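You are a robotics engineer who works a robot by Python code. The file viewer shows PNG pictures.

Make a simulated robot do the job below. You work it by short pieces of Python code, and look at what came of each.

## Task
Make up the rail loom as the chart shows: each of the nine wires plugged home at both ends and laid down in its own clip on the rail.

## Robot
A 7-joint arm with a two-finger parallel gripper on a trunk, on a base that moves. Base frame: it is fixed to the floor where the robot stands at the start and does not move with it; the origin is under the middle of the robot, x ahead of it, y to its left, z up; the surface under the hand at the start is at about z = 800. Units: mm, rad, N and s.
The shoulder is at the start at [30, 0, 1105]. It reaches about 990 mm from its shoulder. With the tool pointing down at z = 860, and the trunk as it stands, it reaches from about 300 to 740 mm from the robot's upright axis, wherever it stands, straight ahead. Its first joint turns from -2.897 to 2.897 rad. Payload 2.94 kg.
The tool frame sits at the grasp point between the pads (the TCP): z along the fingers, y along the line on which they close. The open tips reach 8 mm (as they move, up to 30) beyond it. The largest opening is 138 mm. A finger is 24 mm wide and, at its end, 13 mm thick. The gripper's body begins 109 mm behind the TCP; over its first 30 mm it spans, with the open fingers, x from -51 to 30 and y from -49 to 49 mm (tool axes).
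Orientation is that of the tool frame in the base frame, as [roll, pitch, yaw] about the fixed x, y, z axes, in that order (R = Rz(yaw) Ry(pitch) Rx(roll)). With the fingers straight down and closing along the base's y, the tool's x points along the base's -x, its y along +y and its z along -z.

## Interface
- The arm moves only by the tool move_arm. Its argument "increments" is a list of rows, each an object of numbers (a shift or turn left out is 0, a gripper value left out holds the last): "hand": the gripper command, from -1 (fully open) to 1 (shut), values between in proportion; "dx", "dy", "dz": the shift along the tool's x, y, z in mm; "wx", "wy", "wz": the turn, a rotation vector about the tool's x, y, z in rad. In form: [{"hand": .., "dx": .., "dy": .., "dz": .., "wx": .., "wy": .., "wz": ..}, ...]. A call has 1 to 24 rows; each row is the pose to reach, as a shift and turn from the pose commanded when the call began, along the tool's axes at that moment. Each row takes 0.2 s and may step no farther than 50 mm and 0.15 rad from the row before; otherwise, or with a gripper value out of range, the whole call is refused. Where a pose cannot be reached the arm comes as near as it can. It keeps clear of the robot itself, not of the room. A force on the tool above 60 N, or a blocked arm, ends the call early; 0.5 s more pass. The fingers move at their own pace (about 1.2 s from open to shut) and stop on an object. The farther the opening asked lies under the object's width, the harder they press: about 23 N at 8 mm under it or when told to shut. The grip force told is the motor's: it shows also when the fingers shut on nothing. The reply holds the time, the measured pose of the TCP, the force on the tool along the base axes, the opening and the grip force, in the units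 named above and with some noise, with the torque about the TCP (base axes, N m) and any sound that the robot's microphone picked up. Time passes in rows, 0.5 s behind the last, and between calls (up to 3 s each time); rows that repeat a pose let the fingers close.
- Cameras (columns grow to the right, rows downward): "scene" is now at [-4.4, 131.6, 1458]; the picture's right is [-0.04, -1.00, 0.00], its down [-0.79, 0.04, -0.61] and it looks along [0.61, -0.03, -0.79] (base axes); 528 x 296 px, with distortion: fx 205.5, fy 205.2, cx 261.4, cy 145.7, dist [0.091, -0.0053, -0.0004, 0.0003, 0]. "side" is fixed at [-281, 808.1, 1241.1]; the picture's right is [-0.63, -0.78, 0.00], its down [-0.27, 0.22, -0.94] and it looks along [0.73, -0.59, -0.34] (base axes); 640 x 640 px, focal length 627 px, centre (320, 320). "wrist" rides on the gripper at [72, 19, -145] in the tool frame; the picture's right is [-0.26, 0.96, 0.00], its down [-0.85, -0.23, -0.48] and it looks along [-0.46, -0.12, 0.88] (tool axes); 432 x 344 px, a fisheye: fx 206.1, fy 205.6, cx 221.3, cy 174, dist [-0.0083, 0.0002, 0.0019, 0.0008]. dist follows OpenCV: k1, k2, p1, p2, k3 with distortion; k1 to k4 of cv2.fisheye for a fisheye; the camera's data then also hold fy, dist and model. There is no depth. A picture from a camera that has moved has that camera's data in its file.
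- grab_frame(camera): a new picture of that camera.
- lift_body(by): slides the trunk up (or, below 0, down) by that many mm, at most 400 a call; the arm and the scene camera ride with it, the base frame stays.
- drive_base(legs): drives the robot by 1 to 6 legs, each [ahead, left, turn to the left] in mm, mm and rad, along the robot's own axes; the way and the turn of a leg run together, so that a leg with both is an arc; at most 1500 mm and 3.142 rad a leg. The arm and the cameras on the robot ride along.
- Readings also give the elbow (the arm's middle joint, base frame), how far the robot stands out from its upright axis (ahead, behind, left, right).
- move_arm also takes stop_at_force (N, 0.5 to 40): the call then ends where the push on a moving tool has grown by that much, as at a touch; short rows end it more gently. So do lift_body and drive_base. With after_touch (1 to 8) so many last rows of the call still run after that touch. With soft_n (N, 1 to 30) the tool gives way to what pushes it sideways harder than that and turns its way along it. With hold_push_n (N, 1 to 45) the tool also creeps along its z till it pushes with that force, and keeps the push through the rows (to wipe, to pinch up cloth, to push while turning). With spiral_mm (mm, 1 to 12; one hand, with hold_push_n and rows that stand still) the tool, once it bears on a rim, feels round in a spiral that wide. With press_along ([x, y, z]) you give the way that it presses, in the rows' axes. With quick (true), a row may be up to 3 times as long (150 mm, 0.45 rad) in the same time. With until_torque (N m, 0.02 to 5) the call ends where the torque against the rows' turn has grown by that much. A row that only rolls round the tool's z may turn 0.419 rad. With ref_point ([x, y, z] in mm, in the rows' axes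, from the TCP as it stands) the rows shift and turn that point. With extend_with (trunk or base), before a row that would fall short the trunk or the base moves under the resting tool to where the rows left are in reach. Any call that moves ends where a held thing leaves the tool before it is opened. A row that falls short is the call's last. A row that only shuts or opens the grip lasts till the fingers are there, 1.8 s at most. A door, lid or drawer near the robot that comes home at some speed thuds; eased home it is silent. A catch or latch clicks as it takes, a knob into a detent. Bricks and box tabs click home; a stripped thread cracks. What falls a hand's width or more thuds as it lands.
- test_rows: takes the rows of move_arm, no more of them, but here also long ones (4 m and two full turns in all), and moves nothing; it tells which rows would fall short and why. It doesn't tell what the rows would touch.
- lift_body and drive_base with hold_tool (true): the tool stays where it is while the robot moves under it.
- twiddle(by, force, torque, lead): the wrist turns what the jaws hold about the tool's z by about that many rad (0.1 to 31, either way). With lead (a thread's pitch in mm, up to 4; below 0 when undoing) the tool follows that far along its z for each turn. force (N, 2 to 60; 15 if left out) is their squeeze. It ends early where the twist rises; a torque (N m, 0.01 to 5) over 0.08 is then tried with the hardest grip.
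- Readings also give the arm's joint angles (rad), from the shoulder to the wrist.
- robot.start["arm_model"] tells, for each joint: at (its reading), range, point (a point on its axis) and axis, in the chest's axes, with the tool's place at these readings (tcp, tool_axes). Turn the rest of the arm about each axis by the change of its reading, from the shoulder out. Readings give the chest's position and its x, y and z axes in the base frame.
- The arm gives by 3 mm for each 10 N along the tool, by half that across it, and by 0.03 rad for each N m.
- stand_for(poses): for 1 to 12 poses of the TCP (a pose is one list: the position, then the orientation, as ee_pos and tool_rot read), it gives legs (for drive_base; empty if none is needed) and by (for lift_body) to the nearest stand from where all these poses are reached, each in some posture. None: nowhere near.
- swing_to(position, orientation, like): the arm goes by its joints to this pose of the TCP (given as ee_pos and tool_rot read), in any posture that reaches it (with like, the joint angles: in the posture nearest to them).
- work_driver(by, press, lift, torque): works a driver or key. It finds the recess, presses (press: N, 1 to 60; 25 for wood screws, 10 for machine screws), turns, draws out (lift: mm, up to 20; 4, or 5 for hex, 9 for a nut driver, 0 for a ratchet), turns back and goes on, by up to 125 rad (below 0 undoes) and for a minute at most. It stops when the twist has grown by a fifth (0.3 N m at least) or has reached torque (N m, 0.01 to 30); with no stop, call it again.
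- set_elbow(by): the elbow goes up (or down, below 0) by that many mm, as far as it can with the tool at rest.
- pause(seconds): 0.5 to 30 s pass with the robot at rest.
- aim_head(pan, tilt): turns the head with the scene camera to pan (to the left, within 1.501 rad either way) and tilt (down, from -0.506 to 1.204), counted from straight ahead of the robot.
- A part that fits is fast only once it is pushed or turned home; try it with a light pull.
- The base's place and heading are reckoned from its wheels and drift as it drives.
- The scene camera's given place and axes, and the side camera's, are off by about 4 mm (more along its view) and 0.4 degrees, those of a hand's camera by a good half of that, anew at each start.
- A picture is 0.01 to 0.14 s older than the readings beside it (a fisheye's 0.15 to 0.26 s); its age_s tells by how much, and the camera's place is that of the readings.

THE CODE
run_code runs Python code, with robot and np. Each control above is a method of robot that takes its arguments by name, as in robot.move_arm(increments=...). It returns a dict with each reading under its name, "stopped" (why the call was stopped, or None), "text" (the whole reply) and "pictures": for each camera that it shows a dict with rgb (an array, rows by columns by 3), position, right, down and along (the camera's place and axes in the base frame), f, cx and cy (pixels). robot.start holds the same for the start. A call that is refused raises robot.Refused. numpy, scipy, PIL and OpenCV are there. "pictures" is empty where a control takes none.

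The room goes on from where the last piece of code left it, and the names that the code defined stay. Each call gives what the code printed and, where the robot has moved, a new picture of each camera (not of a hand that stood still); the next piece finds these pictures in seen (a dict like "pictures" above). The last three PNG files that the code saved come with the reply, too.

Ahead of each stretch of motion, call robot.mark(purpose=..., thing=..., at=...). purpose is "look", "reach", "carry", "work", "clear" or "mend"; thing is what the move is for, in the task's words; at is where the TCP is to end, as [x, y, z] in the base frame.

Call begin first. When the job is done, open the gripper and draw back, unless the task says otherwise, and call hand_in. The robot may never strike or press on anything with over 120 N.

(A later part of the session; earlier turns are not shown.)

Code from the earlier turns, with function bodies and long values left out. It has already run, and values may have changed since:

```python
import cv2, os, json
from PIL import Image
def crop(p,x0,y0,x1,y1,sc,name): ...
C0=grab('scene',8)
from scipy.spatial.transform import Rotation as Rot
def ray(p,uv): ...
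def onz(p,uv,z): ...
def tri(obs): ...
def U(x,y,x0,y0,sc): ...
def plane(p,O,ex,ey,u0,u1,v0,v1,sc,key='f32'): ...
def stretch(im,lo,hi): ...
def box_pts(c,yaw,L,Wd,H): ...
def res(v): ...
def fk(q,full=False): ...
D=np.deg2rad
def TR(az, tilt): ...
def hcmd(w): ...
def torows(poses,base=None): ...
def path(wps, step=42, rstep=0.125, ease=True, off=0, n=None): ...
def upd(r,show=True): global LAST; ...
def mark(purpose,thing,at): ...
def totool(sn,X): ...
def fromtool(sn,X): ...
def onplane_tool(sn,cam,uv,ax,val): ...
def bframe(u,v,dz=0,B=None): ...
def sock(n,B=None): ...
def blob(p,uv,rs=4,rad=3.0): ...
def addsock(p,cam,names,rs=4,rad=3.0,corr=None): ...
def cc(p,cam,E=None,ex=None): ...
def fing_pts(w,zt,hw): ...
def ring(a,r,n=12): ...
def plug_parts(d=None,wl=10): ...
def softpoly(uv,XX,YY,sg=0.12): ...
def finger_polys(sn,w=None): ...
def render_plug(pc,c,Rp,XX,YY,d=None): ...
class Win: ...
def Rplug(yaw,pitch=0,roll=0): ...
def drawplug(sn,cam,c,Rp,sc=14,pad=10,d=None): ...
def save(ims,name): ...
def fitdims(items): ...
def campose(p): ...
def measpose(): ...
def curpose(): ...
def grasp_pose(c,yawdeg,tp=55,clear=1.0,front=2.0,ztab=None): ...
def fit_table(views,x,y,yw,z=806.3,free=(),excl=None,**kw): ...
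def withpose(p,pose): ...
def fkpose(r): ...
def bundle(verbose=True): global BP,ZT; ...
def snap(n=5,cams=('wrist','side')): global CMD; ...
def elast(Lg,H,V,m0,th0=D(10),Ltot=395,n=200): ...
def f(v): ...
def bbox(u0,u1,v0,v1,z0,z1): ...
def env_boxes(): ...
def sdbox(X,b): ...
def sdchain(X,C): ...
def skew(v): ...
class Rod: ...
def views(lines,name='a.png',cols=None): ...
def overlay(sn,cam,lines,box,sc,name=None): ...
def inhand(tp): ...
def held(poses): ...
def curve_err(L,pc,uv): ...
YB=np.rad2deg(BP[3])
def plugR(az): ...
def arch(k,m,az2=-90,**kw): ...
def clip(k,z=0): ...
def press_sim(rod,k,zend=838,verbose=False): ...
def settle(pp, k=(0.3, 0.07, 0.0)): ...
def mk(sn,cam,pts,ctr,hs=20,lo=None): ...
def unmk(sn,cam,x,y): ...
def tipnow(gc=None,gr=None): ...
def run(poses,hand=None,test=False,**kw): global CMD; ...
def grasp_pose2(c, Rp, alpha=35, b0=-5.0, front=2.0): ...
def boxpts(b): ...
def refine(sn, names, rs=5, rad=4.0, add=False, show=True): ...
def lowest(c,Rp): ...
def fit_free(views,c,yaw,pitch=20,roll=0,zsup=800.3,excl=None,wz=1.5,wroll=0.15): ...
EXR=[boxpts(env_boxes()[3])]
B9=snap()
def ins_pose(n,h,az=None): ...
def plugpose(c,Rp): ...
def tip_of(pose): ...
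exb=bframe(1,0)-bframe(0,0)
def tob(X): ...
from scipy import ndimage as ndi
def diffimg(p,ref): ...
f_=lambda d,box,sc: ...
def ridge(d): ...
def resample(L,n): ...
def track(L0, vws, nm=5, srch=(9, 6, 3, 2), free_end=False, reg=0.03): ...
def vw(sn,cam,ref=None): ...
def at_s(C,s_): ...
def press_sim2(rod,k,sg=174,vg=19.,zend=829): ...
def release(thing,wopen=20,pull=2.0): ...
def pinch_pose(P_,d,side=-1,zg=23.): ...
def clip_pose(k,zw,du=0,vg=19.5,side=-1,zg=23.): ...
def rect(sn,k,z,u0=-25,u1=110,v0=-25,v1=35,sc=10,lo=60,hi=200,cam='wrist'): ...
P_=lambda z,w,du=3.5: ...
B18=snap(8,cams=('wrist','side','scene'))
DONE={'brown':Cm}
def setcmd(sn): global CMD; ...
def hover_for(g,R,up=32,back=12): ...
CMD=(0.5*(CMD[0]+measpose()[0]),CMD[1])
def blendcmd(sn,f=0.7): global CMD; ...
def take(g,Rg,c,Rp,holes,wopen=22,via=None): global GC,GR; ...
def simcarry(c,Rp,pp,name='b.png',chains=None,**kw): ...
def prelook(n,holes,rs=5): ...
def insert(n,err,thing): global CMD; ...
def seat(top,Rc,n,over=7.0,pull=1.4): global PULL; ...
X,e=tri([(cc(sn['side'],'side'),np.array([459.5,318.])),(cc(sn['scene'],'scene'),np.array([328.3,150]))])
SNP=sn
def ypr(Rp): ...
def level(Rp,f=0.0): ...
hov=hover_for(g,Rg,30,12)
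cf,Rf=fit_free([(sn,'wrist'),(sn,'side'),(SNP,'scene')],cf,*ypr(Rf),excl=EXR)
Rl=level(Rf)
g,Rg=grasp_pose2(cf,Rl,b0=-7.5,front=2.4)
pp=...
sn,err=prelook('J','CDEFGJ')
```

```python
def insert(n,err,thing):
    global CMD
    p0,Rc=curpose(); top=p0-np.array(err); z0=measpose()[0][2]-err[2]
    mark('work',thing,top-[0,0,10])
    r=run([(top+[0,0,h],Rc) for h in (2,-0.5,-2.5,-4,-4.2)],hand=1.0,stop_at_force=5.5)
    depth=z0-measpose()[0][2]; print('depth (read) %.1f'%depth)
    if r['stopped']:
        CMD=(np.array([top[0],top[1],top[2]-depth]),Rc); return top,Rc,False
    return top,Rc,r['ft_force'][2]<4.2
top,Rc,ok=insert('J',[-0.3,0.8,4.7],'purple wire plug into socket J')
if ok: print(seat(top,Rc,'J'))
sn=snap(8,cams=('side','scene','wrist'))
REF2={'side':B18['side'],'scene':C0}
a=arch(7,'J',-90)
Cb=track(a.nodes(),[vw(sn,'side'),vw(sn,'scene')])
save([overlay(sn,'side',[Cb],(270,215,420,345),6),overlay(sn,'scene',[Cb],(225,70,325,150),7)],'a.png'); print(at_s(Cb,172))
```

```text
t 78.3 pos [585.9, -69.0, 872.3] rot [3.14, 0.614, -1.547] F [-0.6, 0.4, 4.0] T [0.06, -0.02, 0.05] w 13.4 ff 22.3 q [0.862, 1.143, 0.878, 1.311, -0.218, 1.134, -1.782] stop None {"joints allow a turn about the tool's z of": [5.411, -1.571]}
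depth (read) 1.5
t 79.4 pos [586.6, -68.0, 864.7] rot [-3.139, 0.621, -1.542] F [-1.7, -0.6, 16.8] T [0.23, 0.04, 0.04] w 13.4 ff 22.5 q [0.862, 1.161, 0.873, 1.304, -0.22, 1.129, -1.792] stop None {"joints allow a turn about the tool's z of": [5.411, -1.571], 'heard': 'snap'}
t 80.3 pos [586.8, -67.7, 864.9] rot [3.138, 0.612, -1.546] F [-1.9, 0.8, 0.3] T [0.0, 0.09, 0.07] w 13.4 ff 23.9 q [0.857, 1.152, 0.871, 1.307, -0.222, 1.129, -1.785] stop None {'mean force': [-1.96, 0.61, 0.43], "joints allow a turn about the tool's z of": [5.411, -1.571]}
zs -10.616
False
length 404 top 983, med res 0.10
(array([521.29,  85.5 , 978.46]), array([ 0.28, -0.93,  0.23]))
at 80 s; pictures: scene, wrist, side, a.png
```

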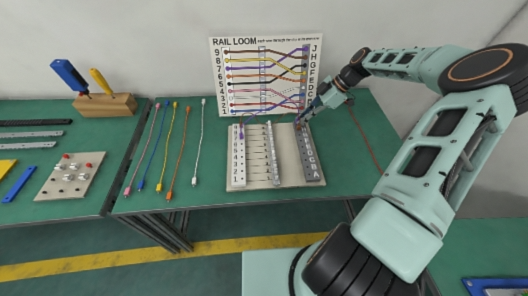

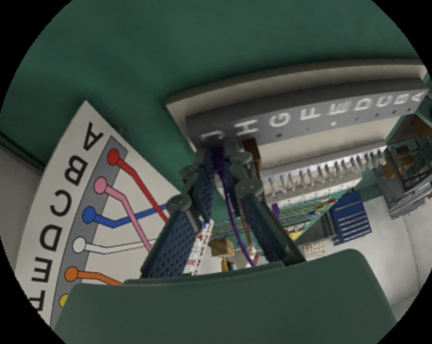

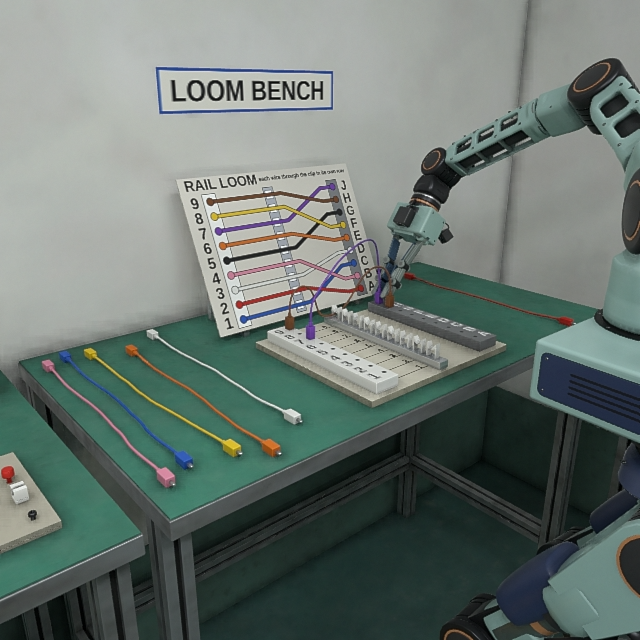

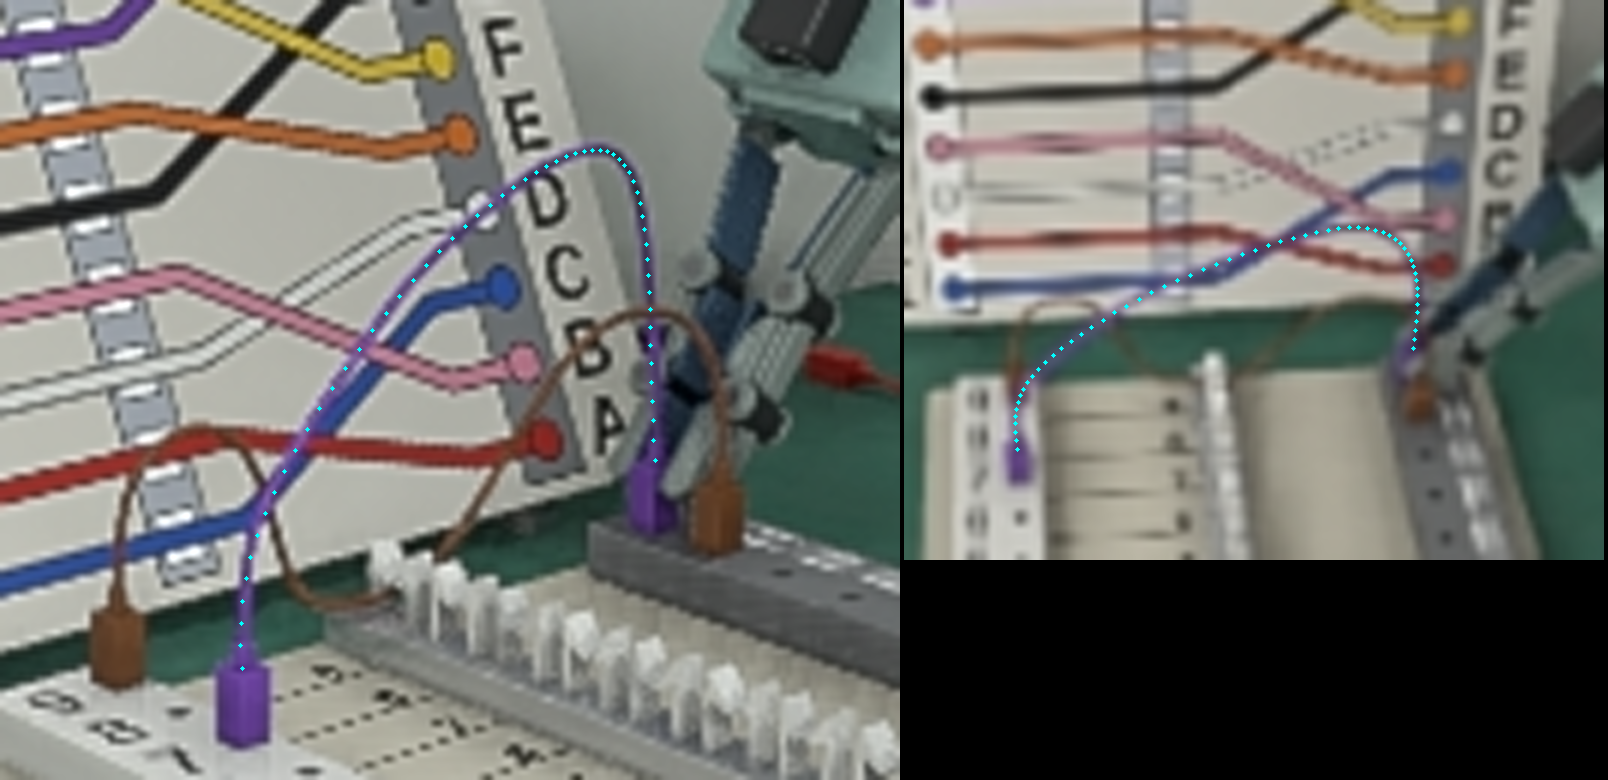

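```python
p0,Rc=curpose(); r=run([(p0+[-0.4,0,1.7],Rc)]*2,hand=1.0)
def rod_from(C,k,m):
    rod=arch(k,m); return rod
L=[DONE['brown']]
for sg in (160,172):
    a2=arch(7,'J',-90); a2.chains=[DONE['brown']]; press_sim2(a2,7,sg=sg,zend=832); L.append(a2.line()); print(a2.info(),a2.Nf.max(), sdchain(a2.pts()[:66],DONE['brown'])[0].min())
views(L,'b.png')
```

```text
t 80.8 pos [586.7, -67.6, 865.0] rot [3.137, 0.611, -1.546] F [0.0, 0.4, -5.8] T [-0.11, 0.05, 0.02] w 13.4 ff 22.3 q [0.859, 1.148, 0.871, 1.312, -0.223, 1.126, -1.784] stop None {"joints allow a turn about the tool's z of": [5.411, -1.571]}
plug2 [586. -49. 845.] yaw 43 nose-down 90 roll 131 top 916 twist 57 1500.0 1.4025655055663702
plug2 [586. -49. 845.] yaw 4 nose-down 90 roll 93 top 909 twist 38 1500.0 2.987852652444837
at 81 s; pictures: scene, wrist, side, b.png
```

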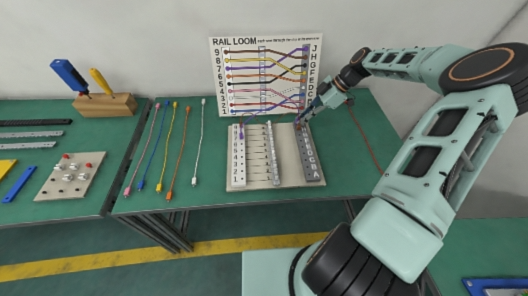

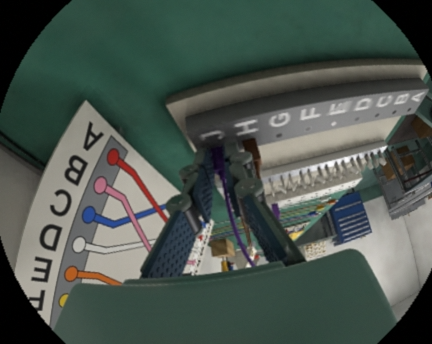

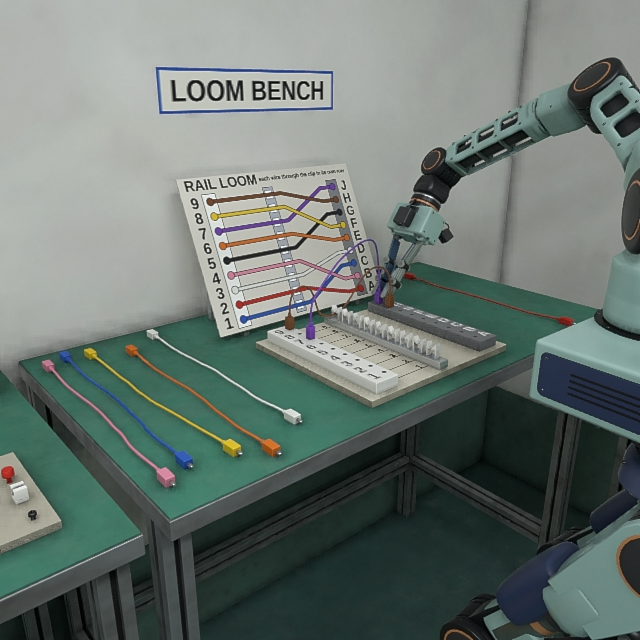

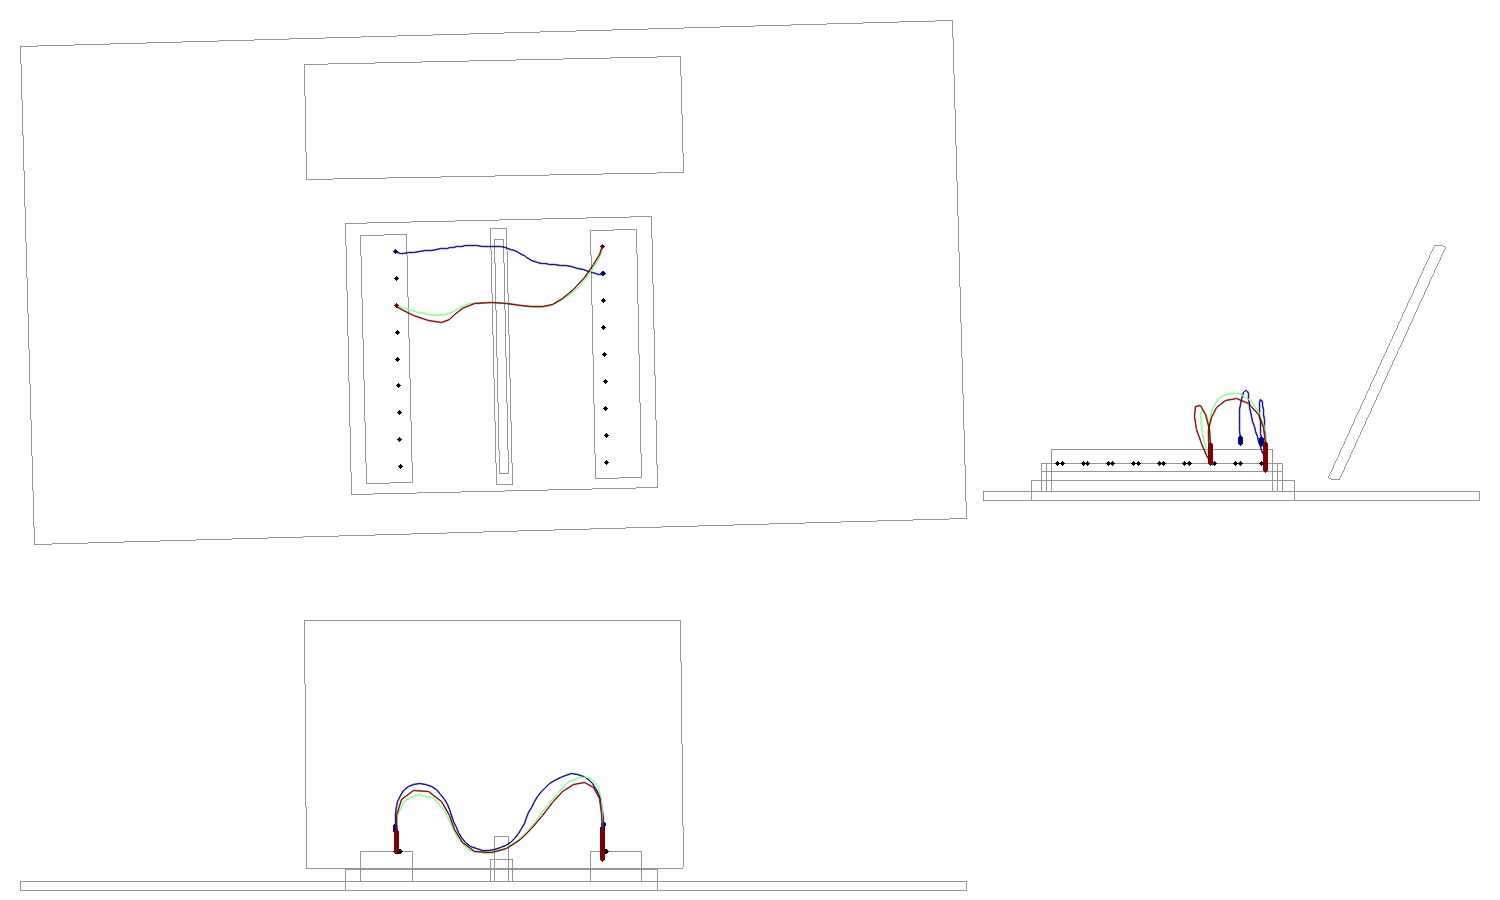

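```python
def release(thing,wopen=20,pull=2.0,shift=0.):
    p0,Rc=curpose(); pr=p0-[0,0,pull]; zt=Rc[:,2]; ps=pr+exb*shift
    mark('clear',thing,pr-zt*35+[0,0,15])
    return [(pr+exb*shift*0.3,Rc,hcmd(wopen)),(ps,Rc,hcmd(wopen)),(ps-zt*7+[0,0,1],Rc,hcmd(wopen)),(ps-zt*20+[0,0,4],Rc,hcmd(wopen)),(ps-zt*38+[0,0,12],Rc,hcmd(wopen))]
def pinch_pose(P_,d,side=-1,zg=23.,slope=8.):
    x=d if d[1]*side>0 else -d; z=np.array([0,0,-1.])+x*x[2]; z/=np.linalg.norm(z); a=D(slope)
    x,z=np.cos(a)*x-np.sin(a)*z,np.cos(a)*z+np.sin(a)*x; R=np.stack([x,np.cross(z,x),z],1)
    return P_-zg*z,R
def azt(R): return np.rad2deg(np.arctan2(R[1,0],R[0,0])),np.rad2deg(np.arcsin(R[2,0]))
SG=159
Pw,dw=at_s(Cb,SG); gp,Rg=pinch_pose(Pw,dw); print(Pw,dw,azt(Rg))
run(release('purple wire plug in socket J',19.5,pull=2.2,shift=1.2))
mark('reach','purple wire, top of its arch',gp)
az,tl=azt(Rg)
pp=settle(path([([584,-90,945],TR(-88,-28)),([565,-45,1012],TR(-84,-13)),([530,55,1020],TR(az,tl-12)),(Pw-Rg[:,2]*22,Rg),(Pw,Rg)],off=23,step=40),(0.3,0.05,0,0))
print(len(pp),run(pp,test=True))
run(pp,hand=hcmd(28))
sn=snap(cams=('wrist','side','scene')); refine(sn,'12345ABCDEFG')
Cb2=track(Cb,[vw(sn,'side'),vw(sn,'scene')],srch=(4,2)); print(totool(sn,at_s(Cb2,SG)[0]),totool(sn,at_s(Cb,SG)[0]),sn['pose'][0]-CMD[0])
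save([overlay(sn,'side',[Cb[::3]],(270,180,420,345),5),overlay(sn,'wrist',[Cb[::3]],(100,0,350,290),3)],'a.png')
```

```text
[517.87  97.57 975.06] [ 0.25 -0.92  0.3 ] (np.float64(-74.98005138171237), np.float64(25.412492097145588))
t 82.3 pos [588.4, -91.3, 906.5] rot [3.14, 0.608, -1.548] F [-0.2, -0.6, -0.6] T [0.01, 0.0, -0.01] w 19.2 ff 0.1 q [0.881, 1.1, 0.888, 1.262, -0.201, 1.222, -1.789] stop None {"joints allow a turn about the tool's z of": [5.411, -1.571]}
15 every row is in reach
t 85.4 pos [514.8, 108.1, 996.6] rot [-3.14, -0.448, -1.31] F [0.0, 0.0, 0.9] T [-0.01, -0.03, 0.01] w 28.0 ff 0.2 q [0.086, 0.586, 0.738, 1.689, -0.843, 1.302, -0.878] stop None {"joints allow a turn about the tool's z of": [4.189, -2.269]}
holes [('1', [-0.2, 0.9]), ('2', [-0.3, 0.8]), ('3', [-0.3, 0.8]), ('A', [0.1, 0.5]), ('B', [-0.0, 0.4]), ('C', [-0.1, 0.4]), ('D', [-0.2, 0.4]), ('E', [-0.3, 0.3]), ('F', [-0.3, 0.3]), ('G', [-0.4, 0.3])]
pose corr [-0.61 -0.9  -0.87 -0.68  0.18  1.14]
length 406 top 984, med res 0.13
[-1.17  0.85 20.87] [ 0.27 -1.03 23.07] [-1.12  0.1  -0.1 ]
at 85 s; pictures: scene, wrist, side, a.png
```

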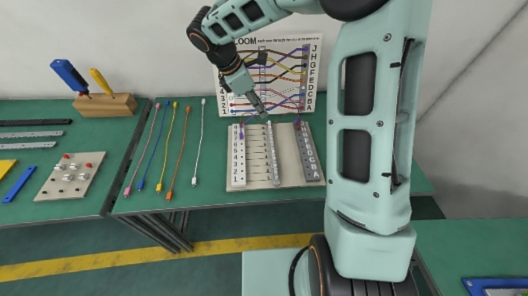

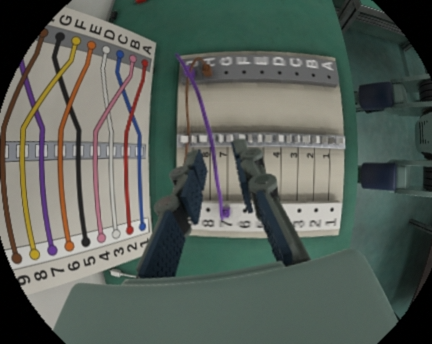

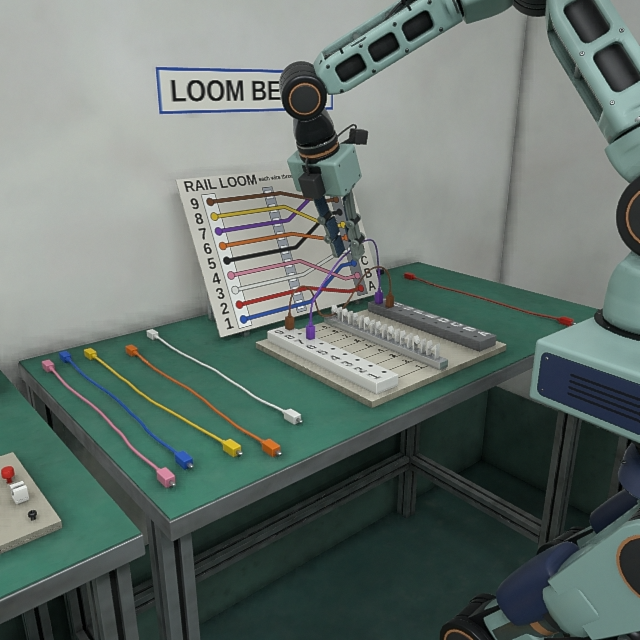

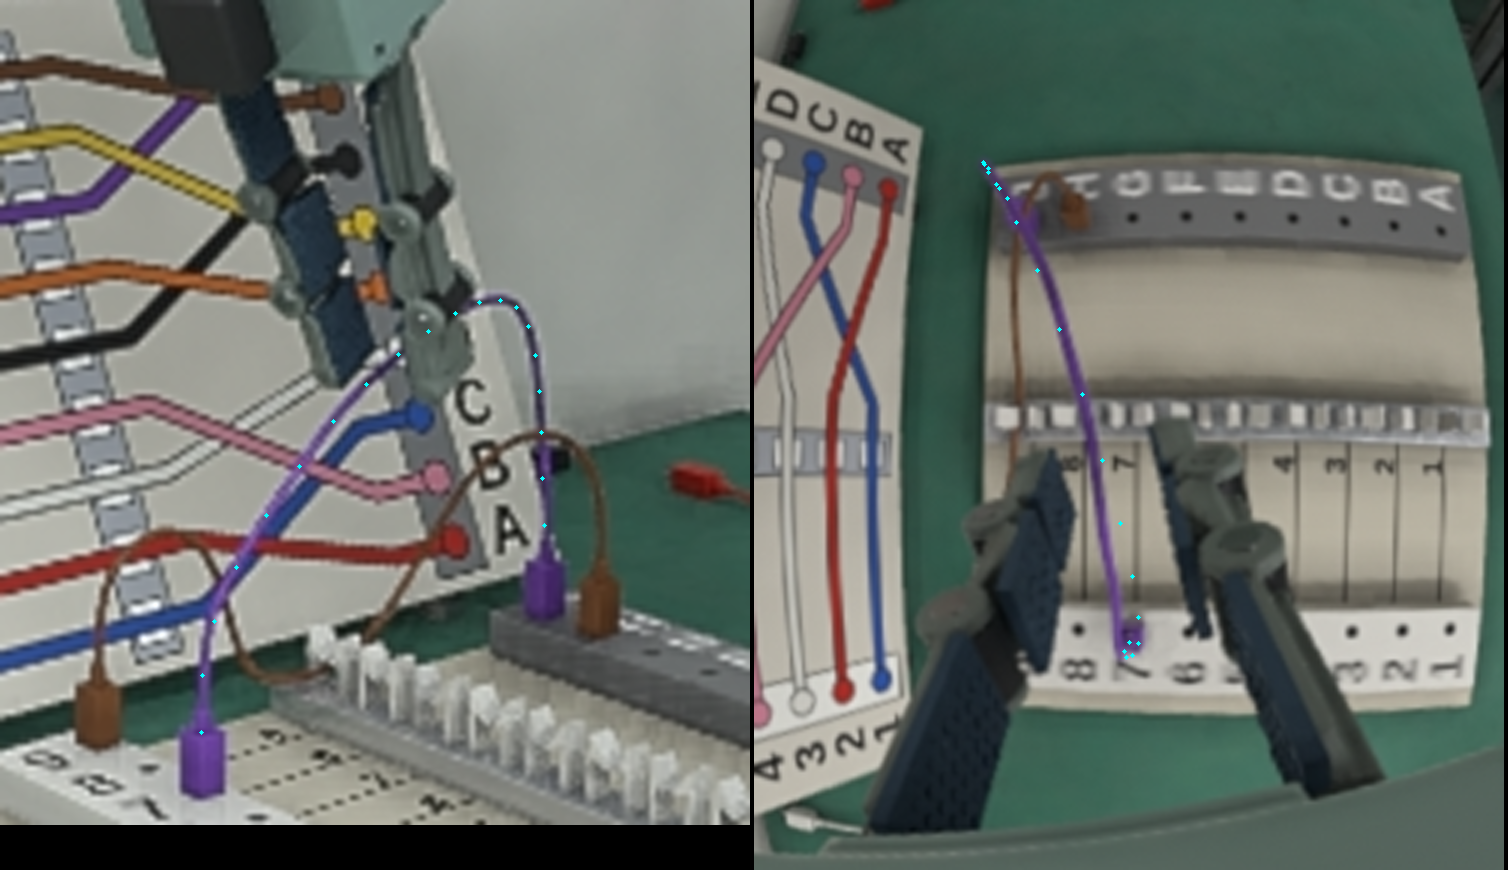

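```python
def cridge(p,kind):
    a=p['f32'].astype(np.float32); l=a.sum(2)/3+8; r,g,b=[a[...,i]/l for i in range(3)]
    m={'purple':(b+r)/2-g,'red':r-(g+b)/2,'orange':r-b,'yellow':(r+g)/2-b,'blue':b-(r+g)/2-0.0,'pink':(r-g)*2.5,'brown':r-b,'black':-np.log(l)*0.8,'white':np.log(l)*2.0}[kind]*100
    m=m.astype(np.float32); return np.minimum(cv2.GaussianBlur(m-ndi.grey_opening(m,size=(11,11)),(0,0),0.7),70)
def wv(sn,kind): return cc(sn['wrist'],'wrist'),cridge(sn['wrist'],kind)
def inhand_wire(sn,C):
    T=totool(sn,resample(C,400)[0]); i=np.argmin(np.abs(T[:,0])+(np.linalg.norm(T-[0,0,23],axis=1)>40)*1e3); d=T[i+6]-T[i-6]; d*=np.sign(d[0])/np.linalg.norm(d)
    print('wire in tool',T[i],'dir',d,'s',round(i/399*resample(C,9)[1])); return T[i],d
Cb2=track(Cb,[vw(sn,'side'),vw(sn,'scene'),wv(sn,'purple')],srch=(8,4,2)); inhand_wire(sn,Cb2)
save([overlay(sn,'side',[Cb2[::3]],(270,180,420,345),5),overlay(sn,'wrist',[Cb2[::3]],(100,0,350,290),3)],'a.png')
```

```text
length 397 top 985, med res 0.14
wire in tool [-0.35 -5.05 26.69] dir [0.99 0.14 0.01] s 151
at 85 s; pictures: a.png
```

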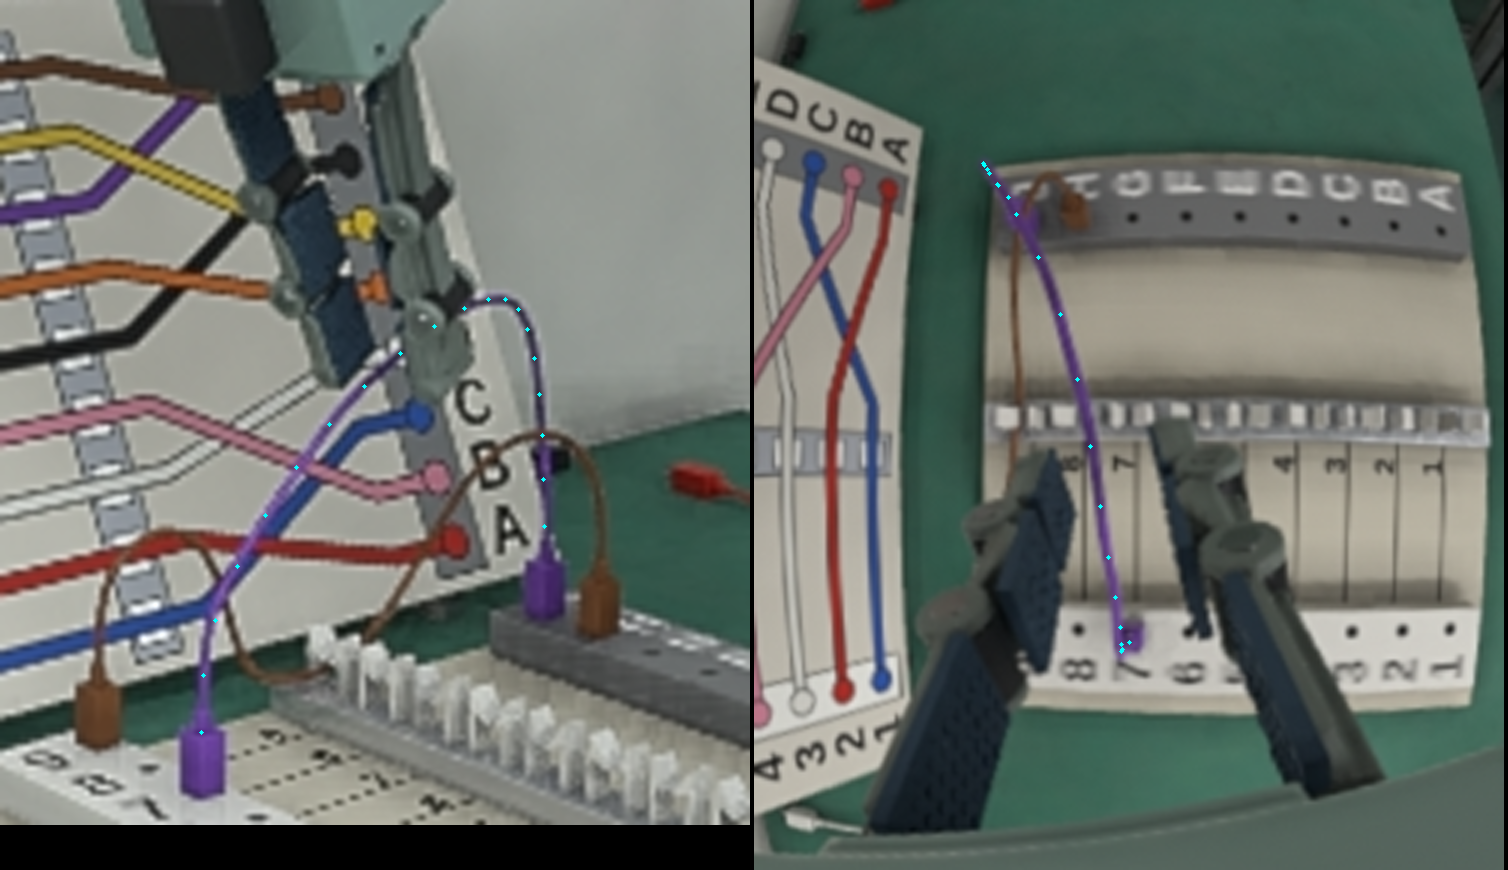

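```python
blendcmd(sn)
Pw,dw=at_s(Cb2,158); gp,Rg=pinch_pose(Pw,dw); print(Pw,azt(Rg))
pp=path([(gp,Rg)],step=7,rstep=0.08); run([(p,R,hcmd(20)) for p,R in pp]+[(gp,Rg,hcmd(16)),(gp,Rg,1.0)])
mark('carry','purple wire to clip 7',clip_pose(7,831)[0])
pp=settle(path([clip_pose(7,915,du=2),clip_pose(7,858,du=2.8,vg=20.3)],step=28),(0.3,0.05,0,0))
run(pp,hand=1.0)
sn=snap(8,cams=('wrist','side','scene')); refine(sn,'123458DEFG',add=True); print('hand',tob(sn['pose'][0]),'cmd',tob(CMD[0]))
crop(sn['side'],270,250,420,350,9,'a.png'); Image.fromarray(np.vstack([rect(sn,7,z,-70,50,-22,18) for z in (850,841)])).save('b.png')
```

```text
[522.73  91.44 974.31] (np.float64(-83.02664330120164), np.float64(30.74009891289717))
t 87.5 pos [522.6, 105.6, 992.3] rot [3.14, -0.534, -1.45] F [0.5, -0.6, 0.0] T [0.02, -0.02, 0.01] w 2.8 ff 22.8 q [-0.005, 0.66, 0.668, 1.583, -0.86, 1.424, -0.757] stop None {'mean force': [0.12, 0.3, 0.29], "joints allow a turn about the tool's z of": [4.014, -2.443]}
t 89.8 pos [526.5, 84.4, 879.9] rot [-3.141, 0.003, -1.551] F [0.7, -0.5, 0.6] T [0.01, 0.0, 0.01] w 2.8 ff 23.1 q [0.38, 0.754, 0.749, 1.756, -0.637, 0.888, -0.939] stop None {"joints allow a turn about the tool's z of": [5.236, -2.443]}
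holes [('2', [-0.2, -0.5]), ('3', [-0.0, -0.7]), ('5', [-0.1, -0.7]), ('8', [0.1, -0.9]), ('G', [0.9, 0.6])]
pose corr [ 0.32 -0.08  1.56 -0.92 -0.97  0.14]
hand [183.34  19.79 881.46] cmd [182.8  20.3 881. ]
at 90 s; pictures: scene, wrist, side, a.png, b.png
```

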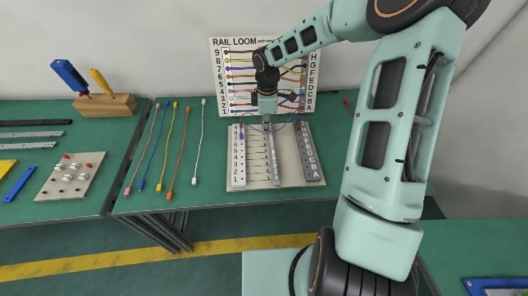

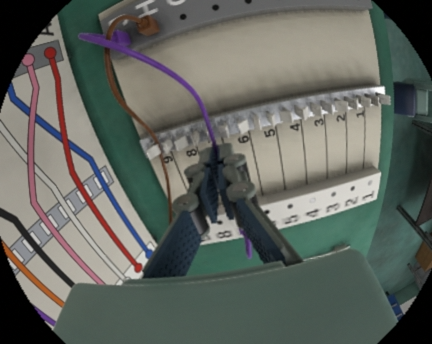

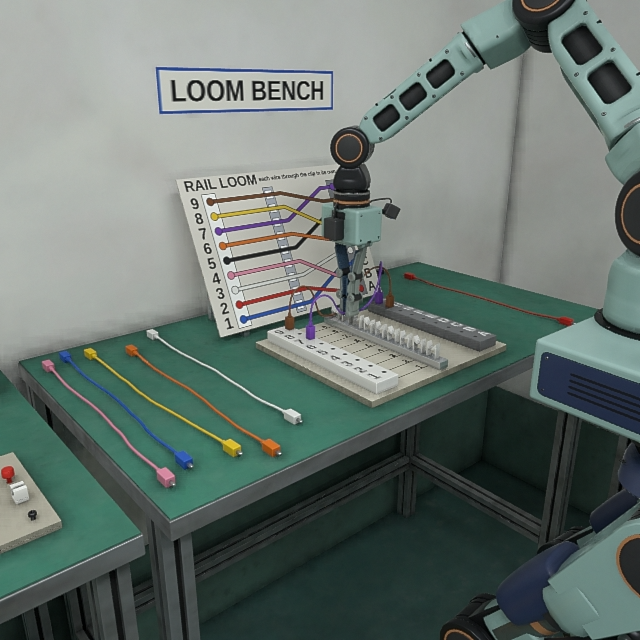

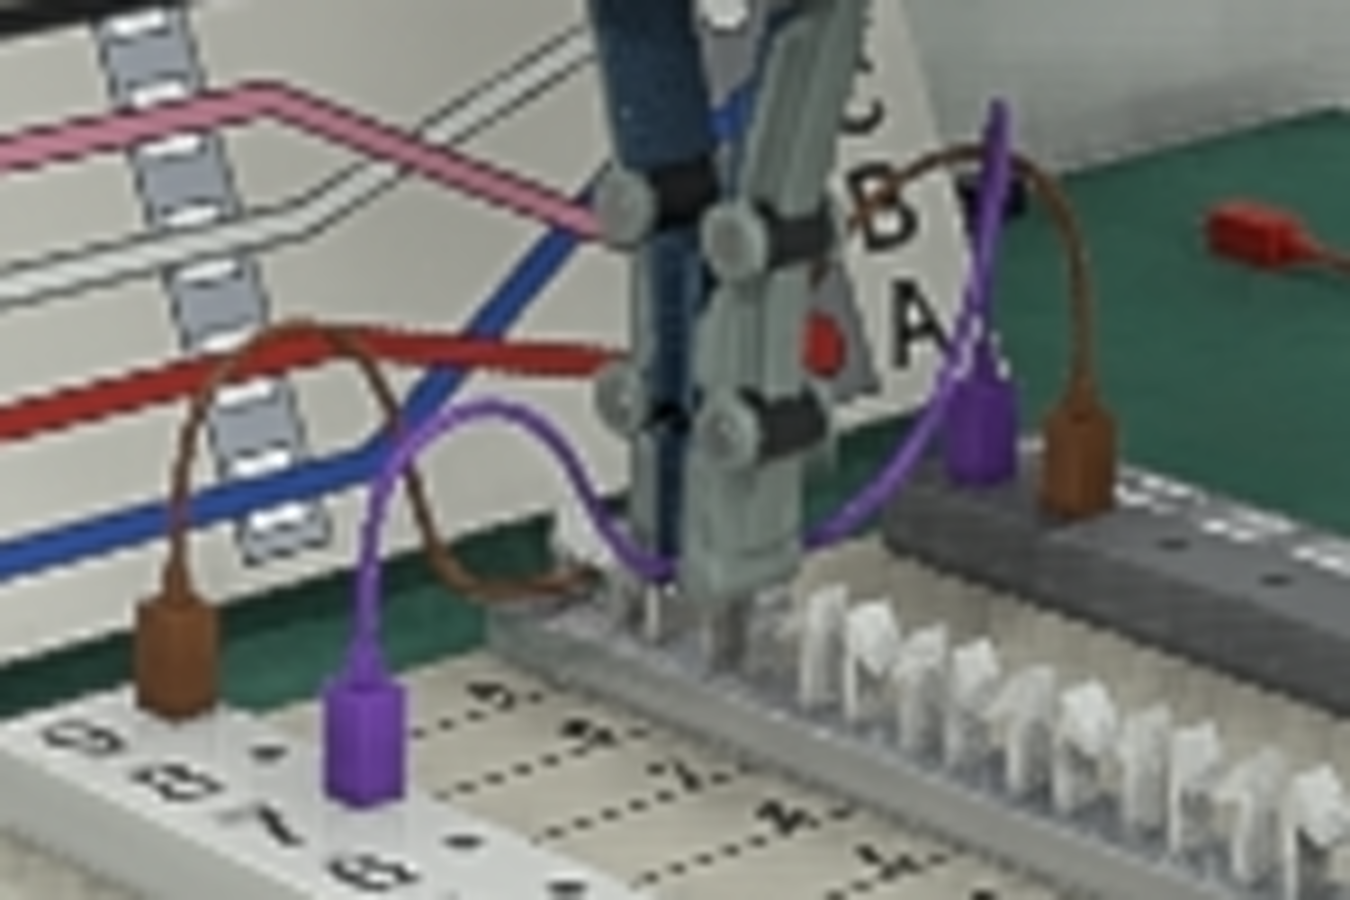

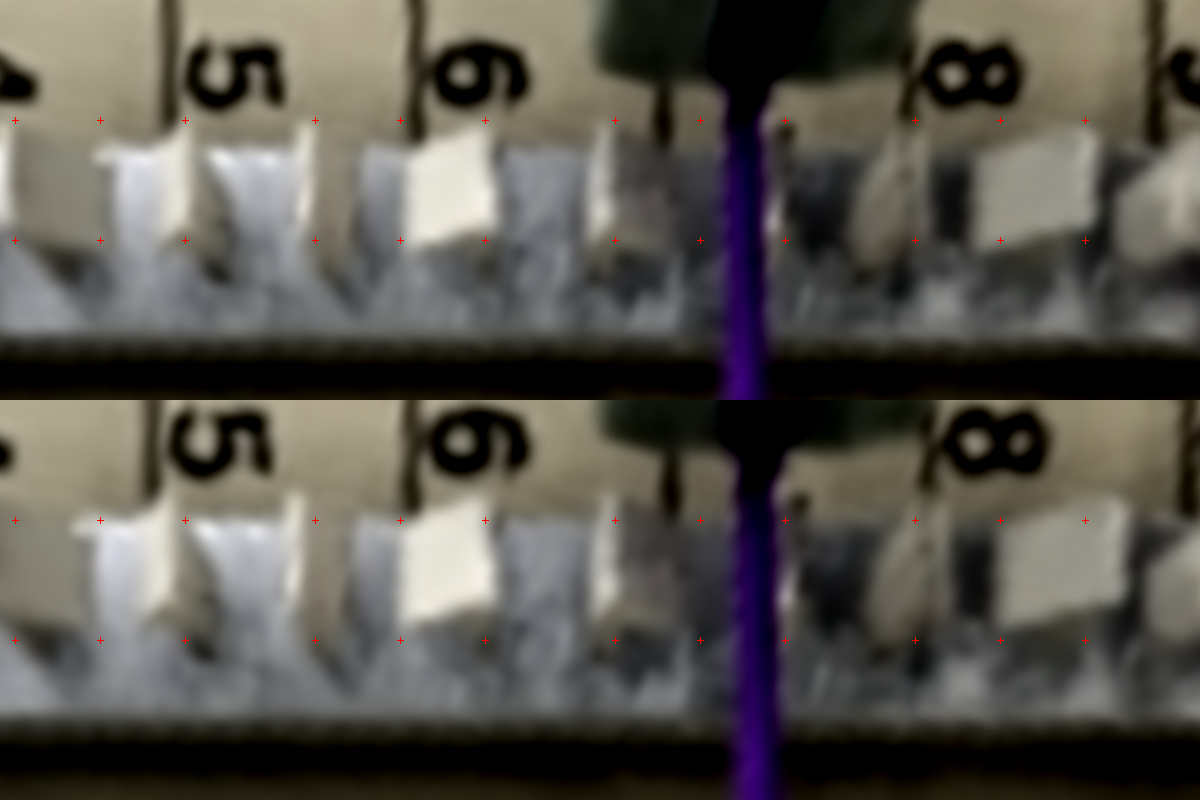

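```python
blendcmd(sn)
GAP={9:-2.5,8:-2.5,7:2.4,6:-2.4,5:2.3}
def press_in(k,thing,side=-1,vg=20.0,zlow=831.5,tuck=5.6):
    gp_=GAP[k]; tk=-np.sign(gp_)*tuck
    mark('work',thing,clip_pose(k,zlow,du=tk,vg=vg,side=side)[0])
    rows=[clip_pose(k,z,du=gp_,vg=vg,side=side) for z in (854,849,844,839,835,zlow+.5,zlow)]+[clip_pose(k,zlow,du=du,vg=vg,side=side) for du in (gp_+(tk-gp_)*.35,gp_+(tk-gp_)*.75,tk,tk,tk)]
    r=run(rows,hand=1.0,stop_at_force=6)
    sn=snap(8,cams=('wrist','side')); return sn,tk
sn,tk=press_in(7,'purple wire into clip 7'); refine(sn,'123458DEFG',add=True); print('hand',tob(sn['pose'][0]),'cmd',tob(CMD[0]))
crop(sn['wrist'],160,80,290,190,9,'b.png'); crop(sn['side'],310,280,400,350,12,'a.png')
```

```text
t 92.4 pos [518.5, 85.6, 854.4] rot [3.14, 0.003, -1.551] F [-0.2, -1.0, 0.1] T [0.01, 0.0, -0.03] w 2.8 ff 22.9 q [0.372, 0.785, 0.73, 1.798, -0.688, 0.829, -0.894] stop None {'mean force': [-0.38, -0.03, 0.09], "joints allow a turn about the tool's z of": [5.236, -2.443]}
holes [('2', [0.0, 1.2]), ('3', [0.0, 1.2]), ('5', [-0.3, 1.1]), ('8', [-0.2, 0.8])]
pose corr [-0.37 -0.68 -0.7  -0.58 -1.85  1.59]
hand [174.67  20.58 853.7 ] cmd [174.4  20.  854.5]
at 92 s; pictures: scene, wrist, side, b.png, a.png
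```

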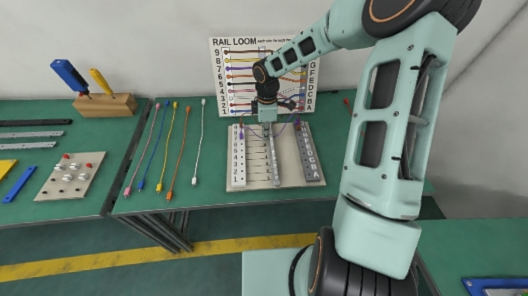

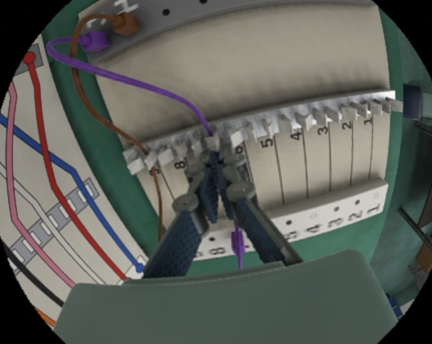

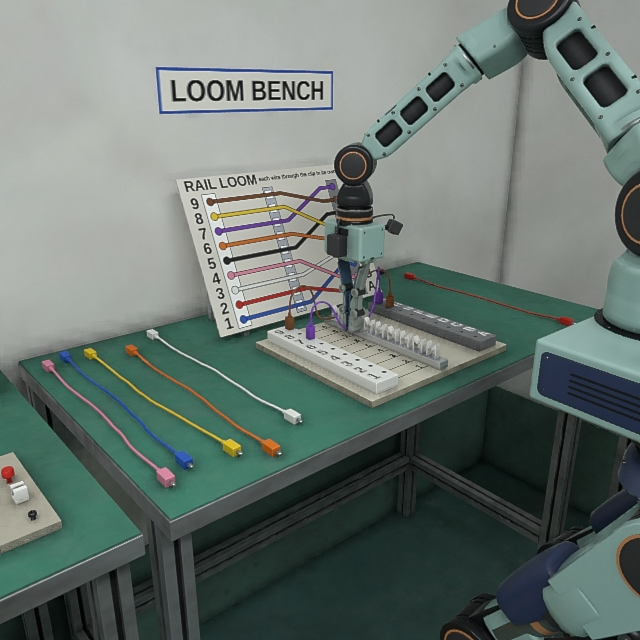

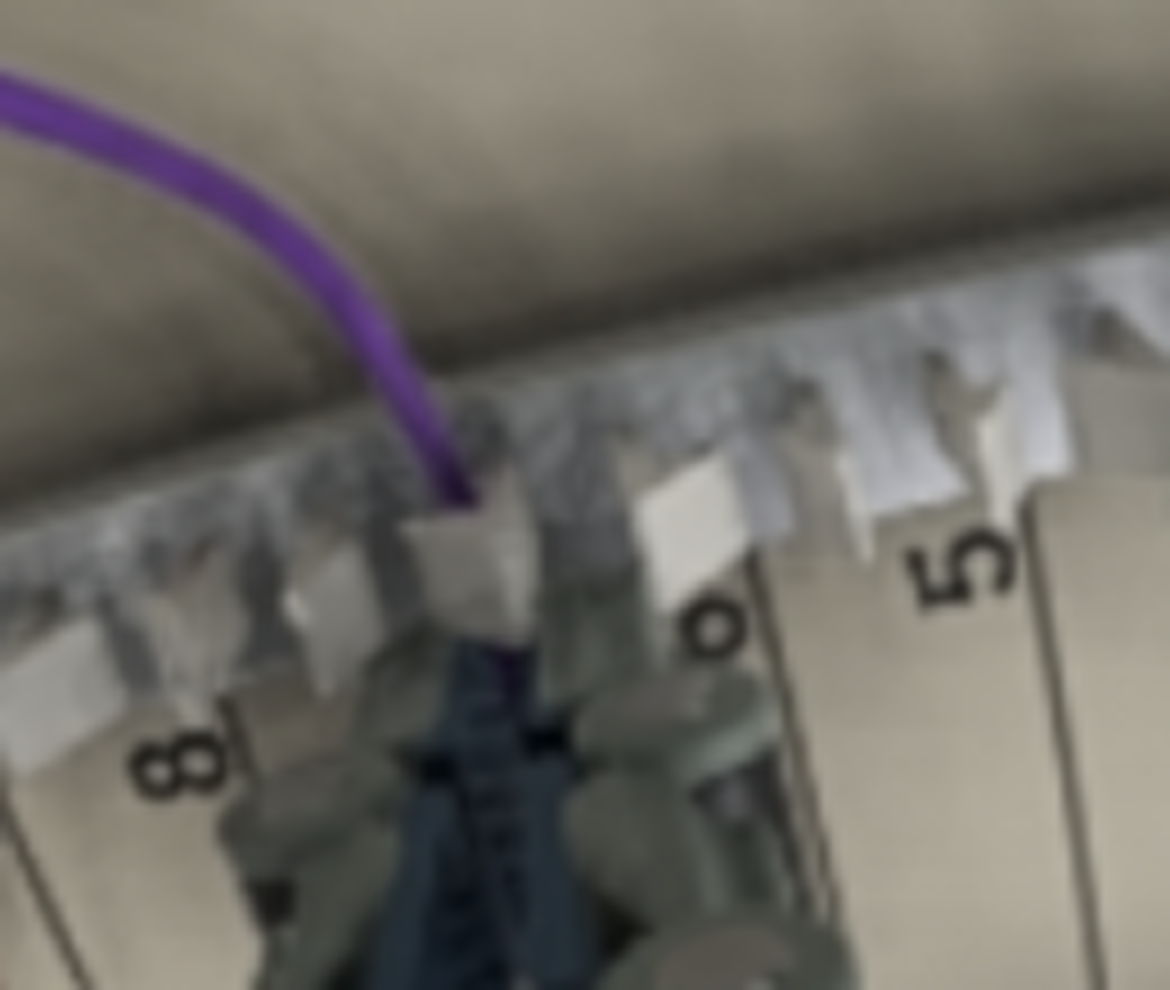

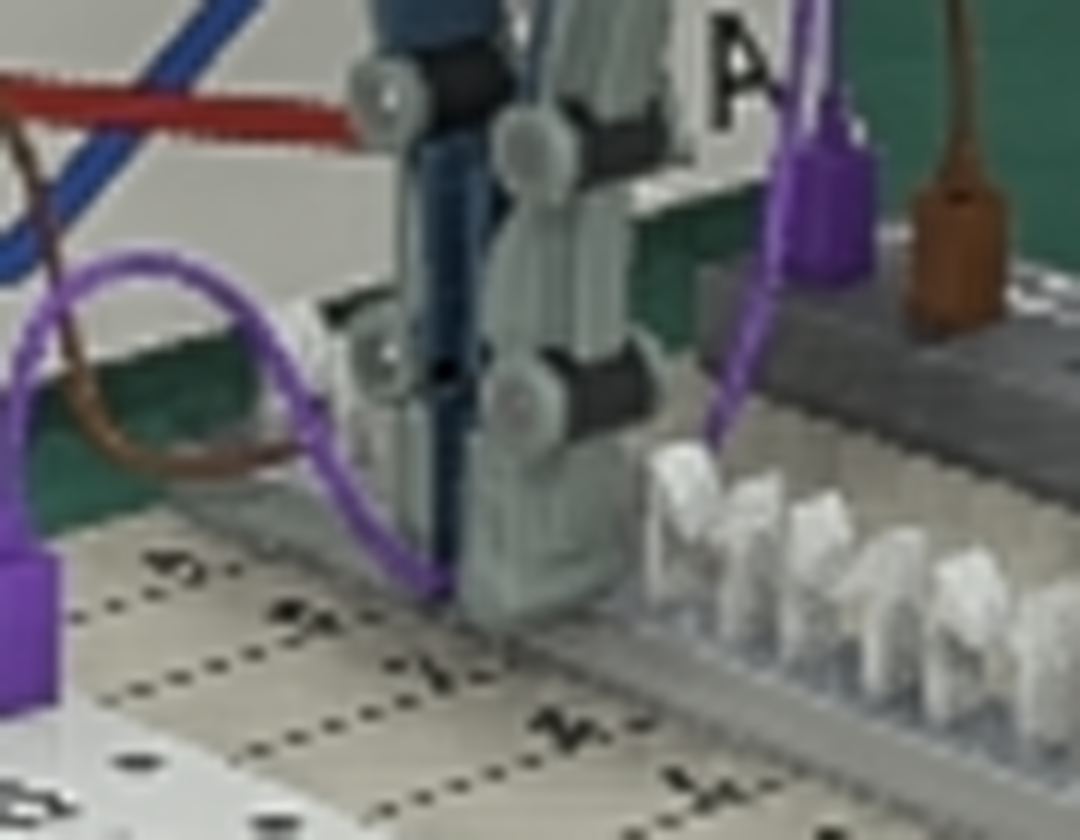

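```python
def unclip(k,tk,thing,side=-1,vg=20.,zlow=831.5,ztop=935):
    mark('clear',thing,clip_pose(k,ztop,vg=vg,side=side)[0])
    P_=lambda z,w,du=tk: clip_pose(k,z,du=du,vg=vg,side=side)+(hcmd(w),)
    run([P_(zlow,7),P_(zlow,7),P_(zlow+1,7),P_(840,8),P_(855,9),P_(880,11),P_(910,14,tk/2),P_(ztop-4,18,0),P_(ztop,18,0),P_(ztop,18,0)])
    return snap(8,cams=('wrist','side','scene'))
sn=unclip(7,tk,'purple wire in clip 7'); refine(sn,'12345ABCDEFG'); SNc=sn
def mshape(k,m,sg=165):
    a2=arch(k,m,-90); press_sim2(a2,k,sg=sg,zend=833); return a2.nodes()
Cm=track(mshape(7,'J',158),[vw(sn,'side',{'side':B18['side']}),vw(sn,'scene',{'scene':B18['scene']}),wv(sn,'purple')],nm=9,srch=(10,7,4,2,2))
def inclip(C,k):
    T=np.array([tob(x) for x in resample(C,300)[0]]); out=[]
    for v in (5,0,-5): i=np.argmin(np.abs(T[:,1]-v)+(T[:,2]>870)*99); out.append((round(T[i,0]-30*(k-1),1),round(T[i,2],1)))
    print('clip',k,'(du,z) at v=+5,0,-5:',[(float(a),float(b)) for a,b in out])
inclip(Cm,7)
save([overlay(sn,'side',[Cm[::2]],(280,255,410,350),7),overlay(sn,'wrist',[Cm[::2]],(120,0,320,230),3)],'a.png')
Image.fromarray(rect(sn,7,840,-40,85,-25,25,11)).save('b.png')
save([mk(B9,'wrist',[],[808,-230,806],45),mk(sn,'side',[],[808,-240,806],25)],'c.png')
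```

```text
t 94.9 pos [522.5, 84.4, 957.3] rot [3.137, 0.001, -1.546] F [-0.3, -0.3, 0.3] T [-0.02, 0.03, -0.03] w 17.6 ff 0.1 q [0.442, 0.634, 0.841, 1.716, -0.536, 1.04, -1.012] stop None {"joints allow a turn about the tool's z of": [5.236, -2.443]}
holes [('1', [0.7, 0.2]), ('2', [0.7, 0.1]), ('4', [0.6, 0.1]), ('5', [0.6, -0.0]), ('A', [1.0, 0.2]), ('B', [1.1, 0.3]), ('C', [1.0, 0.1]), ('D', [1.1, 0.1]), ('E', [1.1, 0.1]), ('F', [1.0, -0.0]), ('G', [1.0, 0.0])]
pose corr [ 0.88 -0.43  0.05  0.82 -2.15  0.61]
length 397 top 922, med res 0.08
clip 7 (du,z) at v=+5,0,-5: [(-6.1, 837.7), (-5.7, 838.4), (-5.3, 839.3)]
at 95 s; pictures: scene, wrist, side, a.png, b.png, c.png
```

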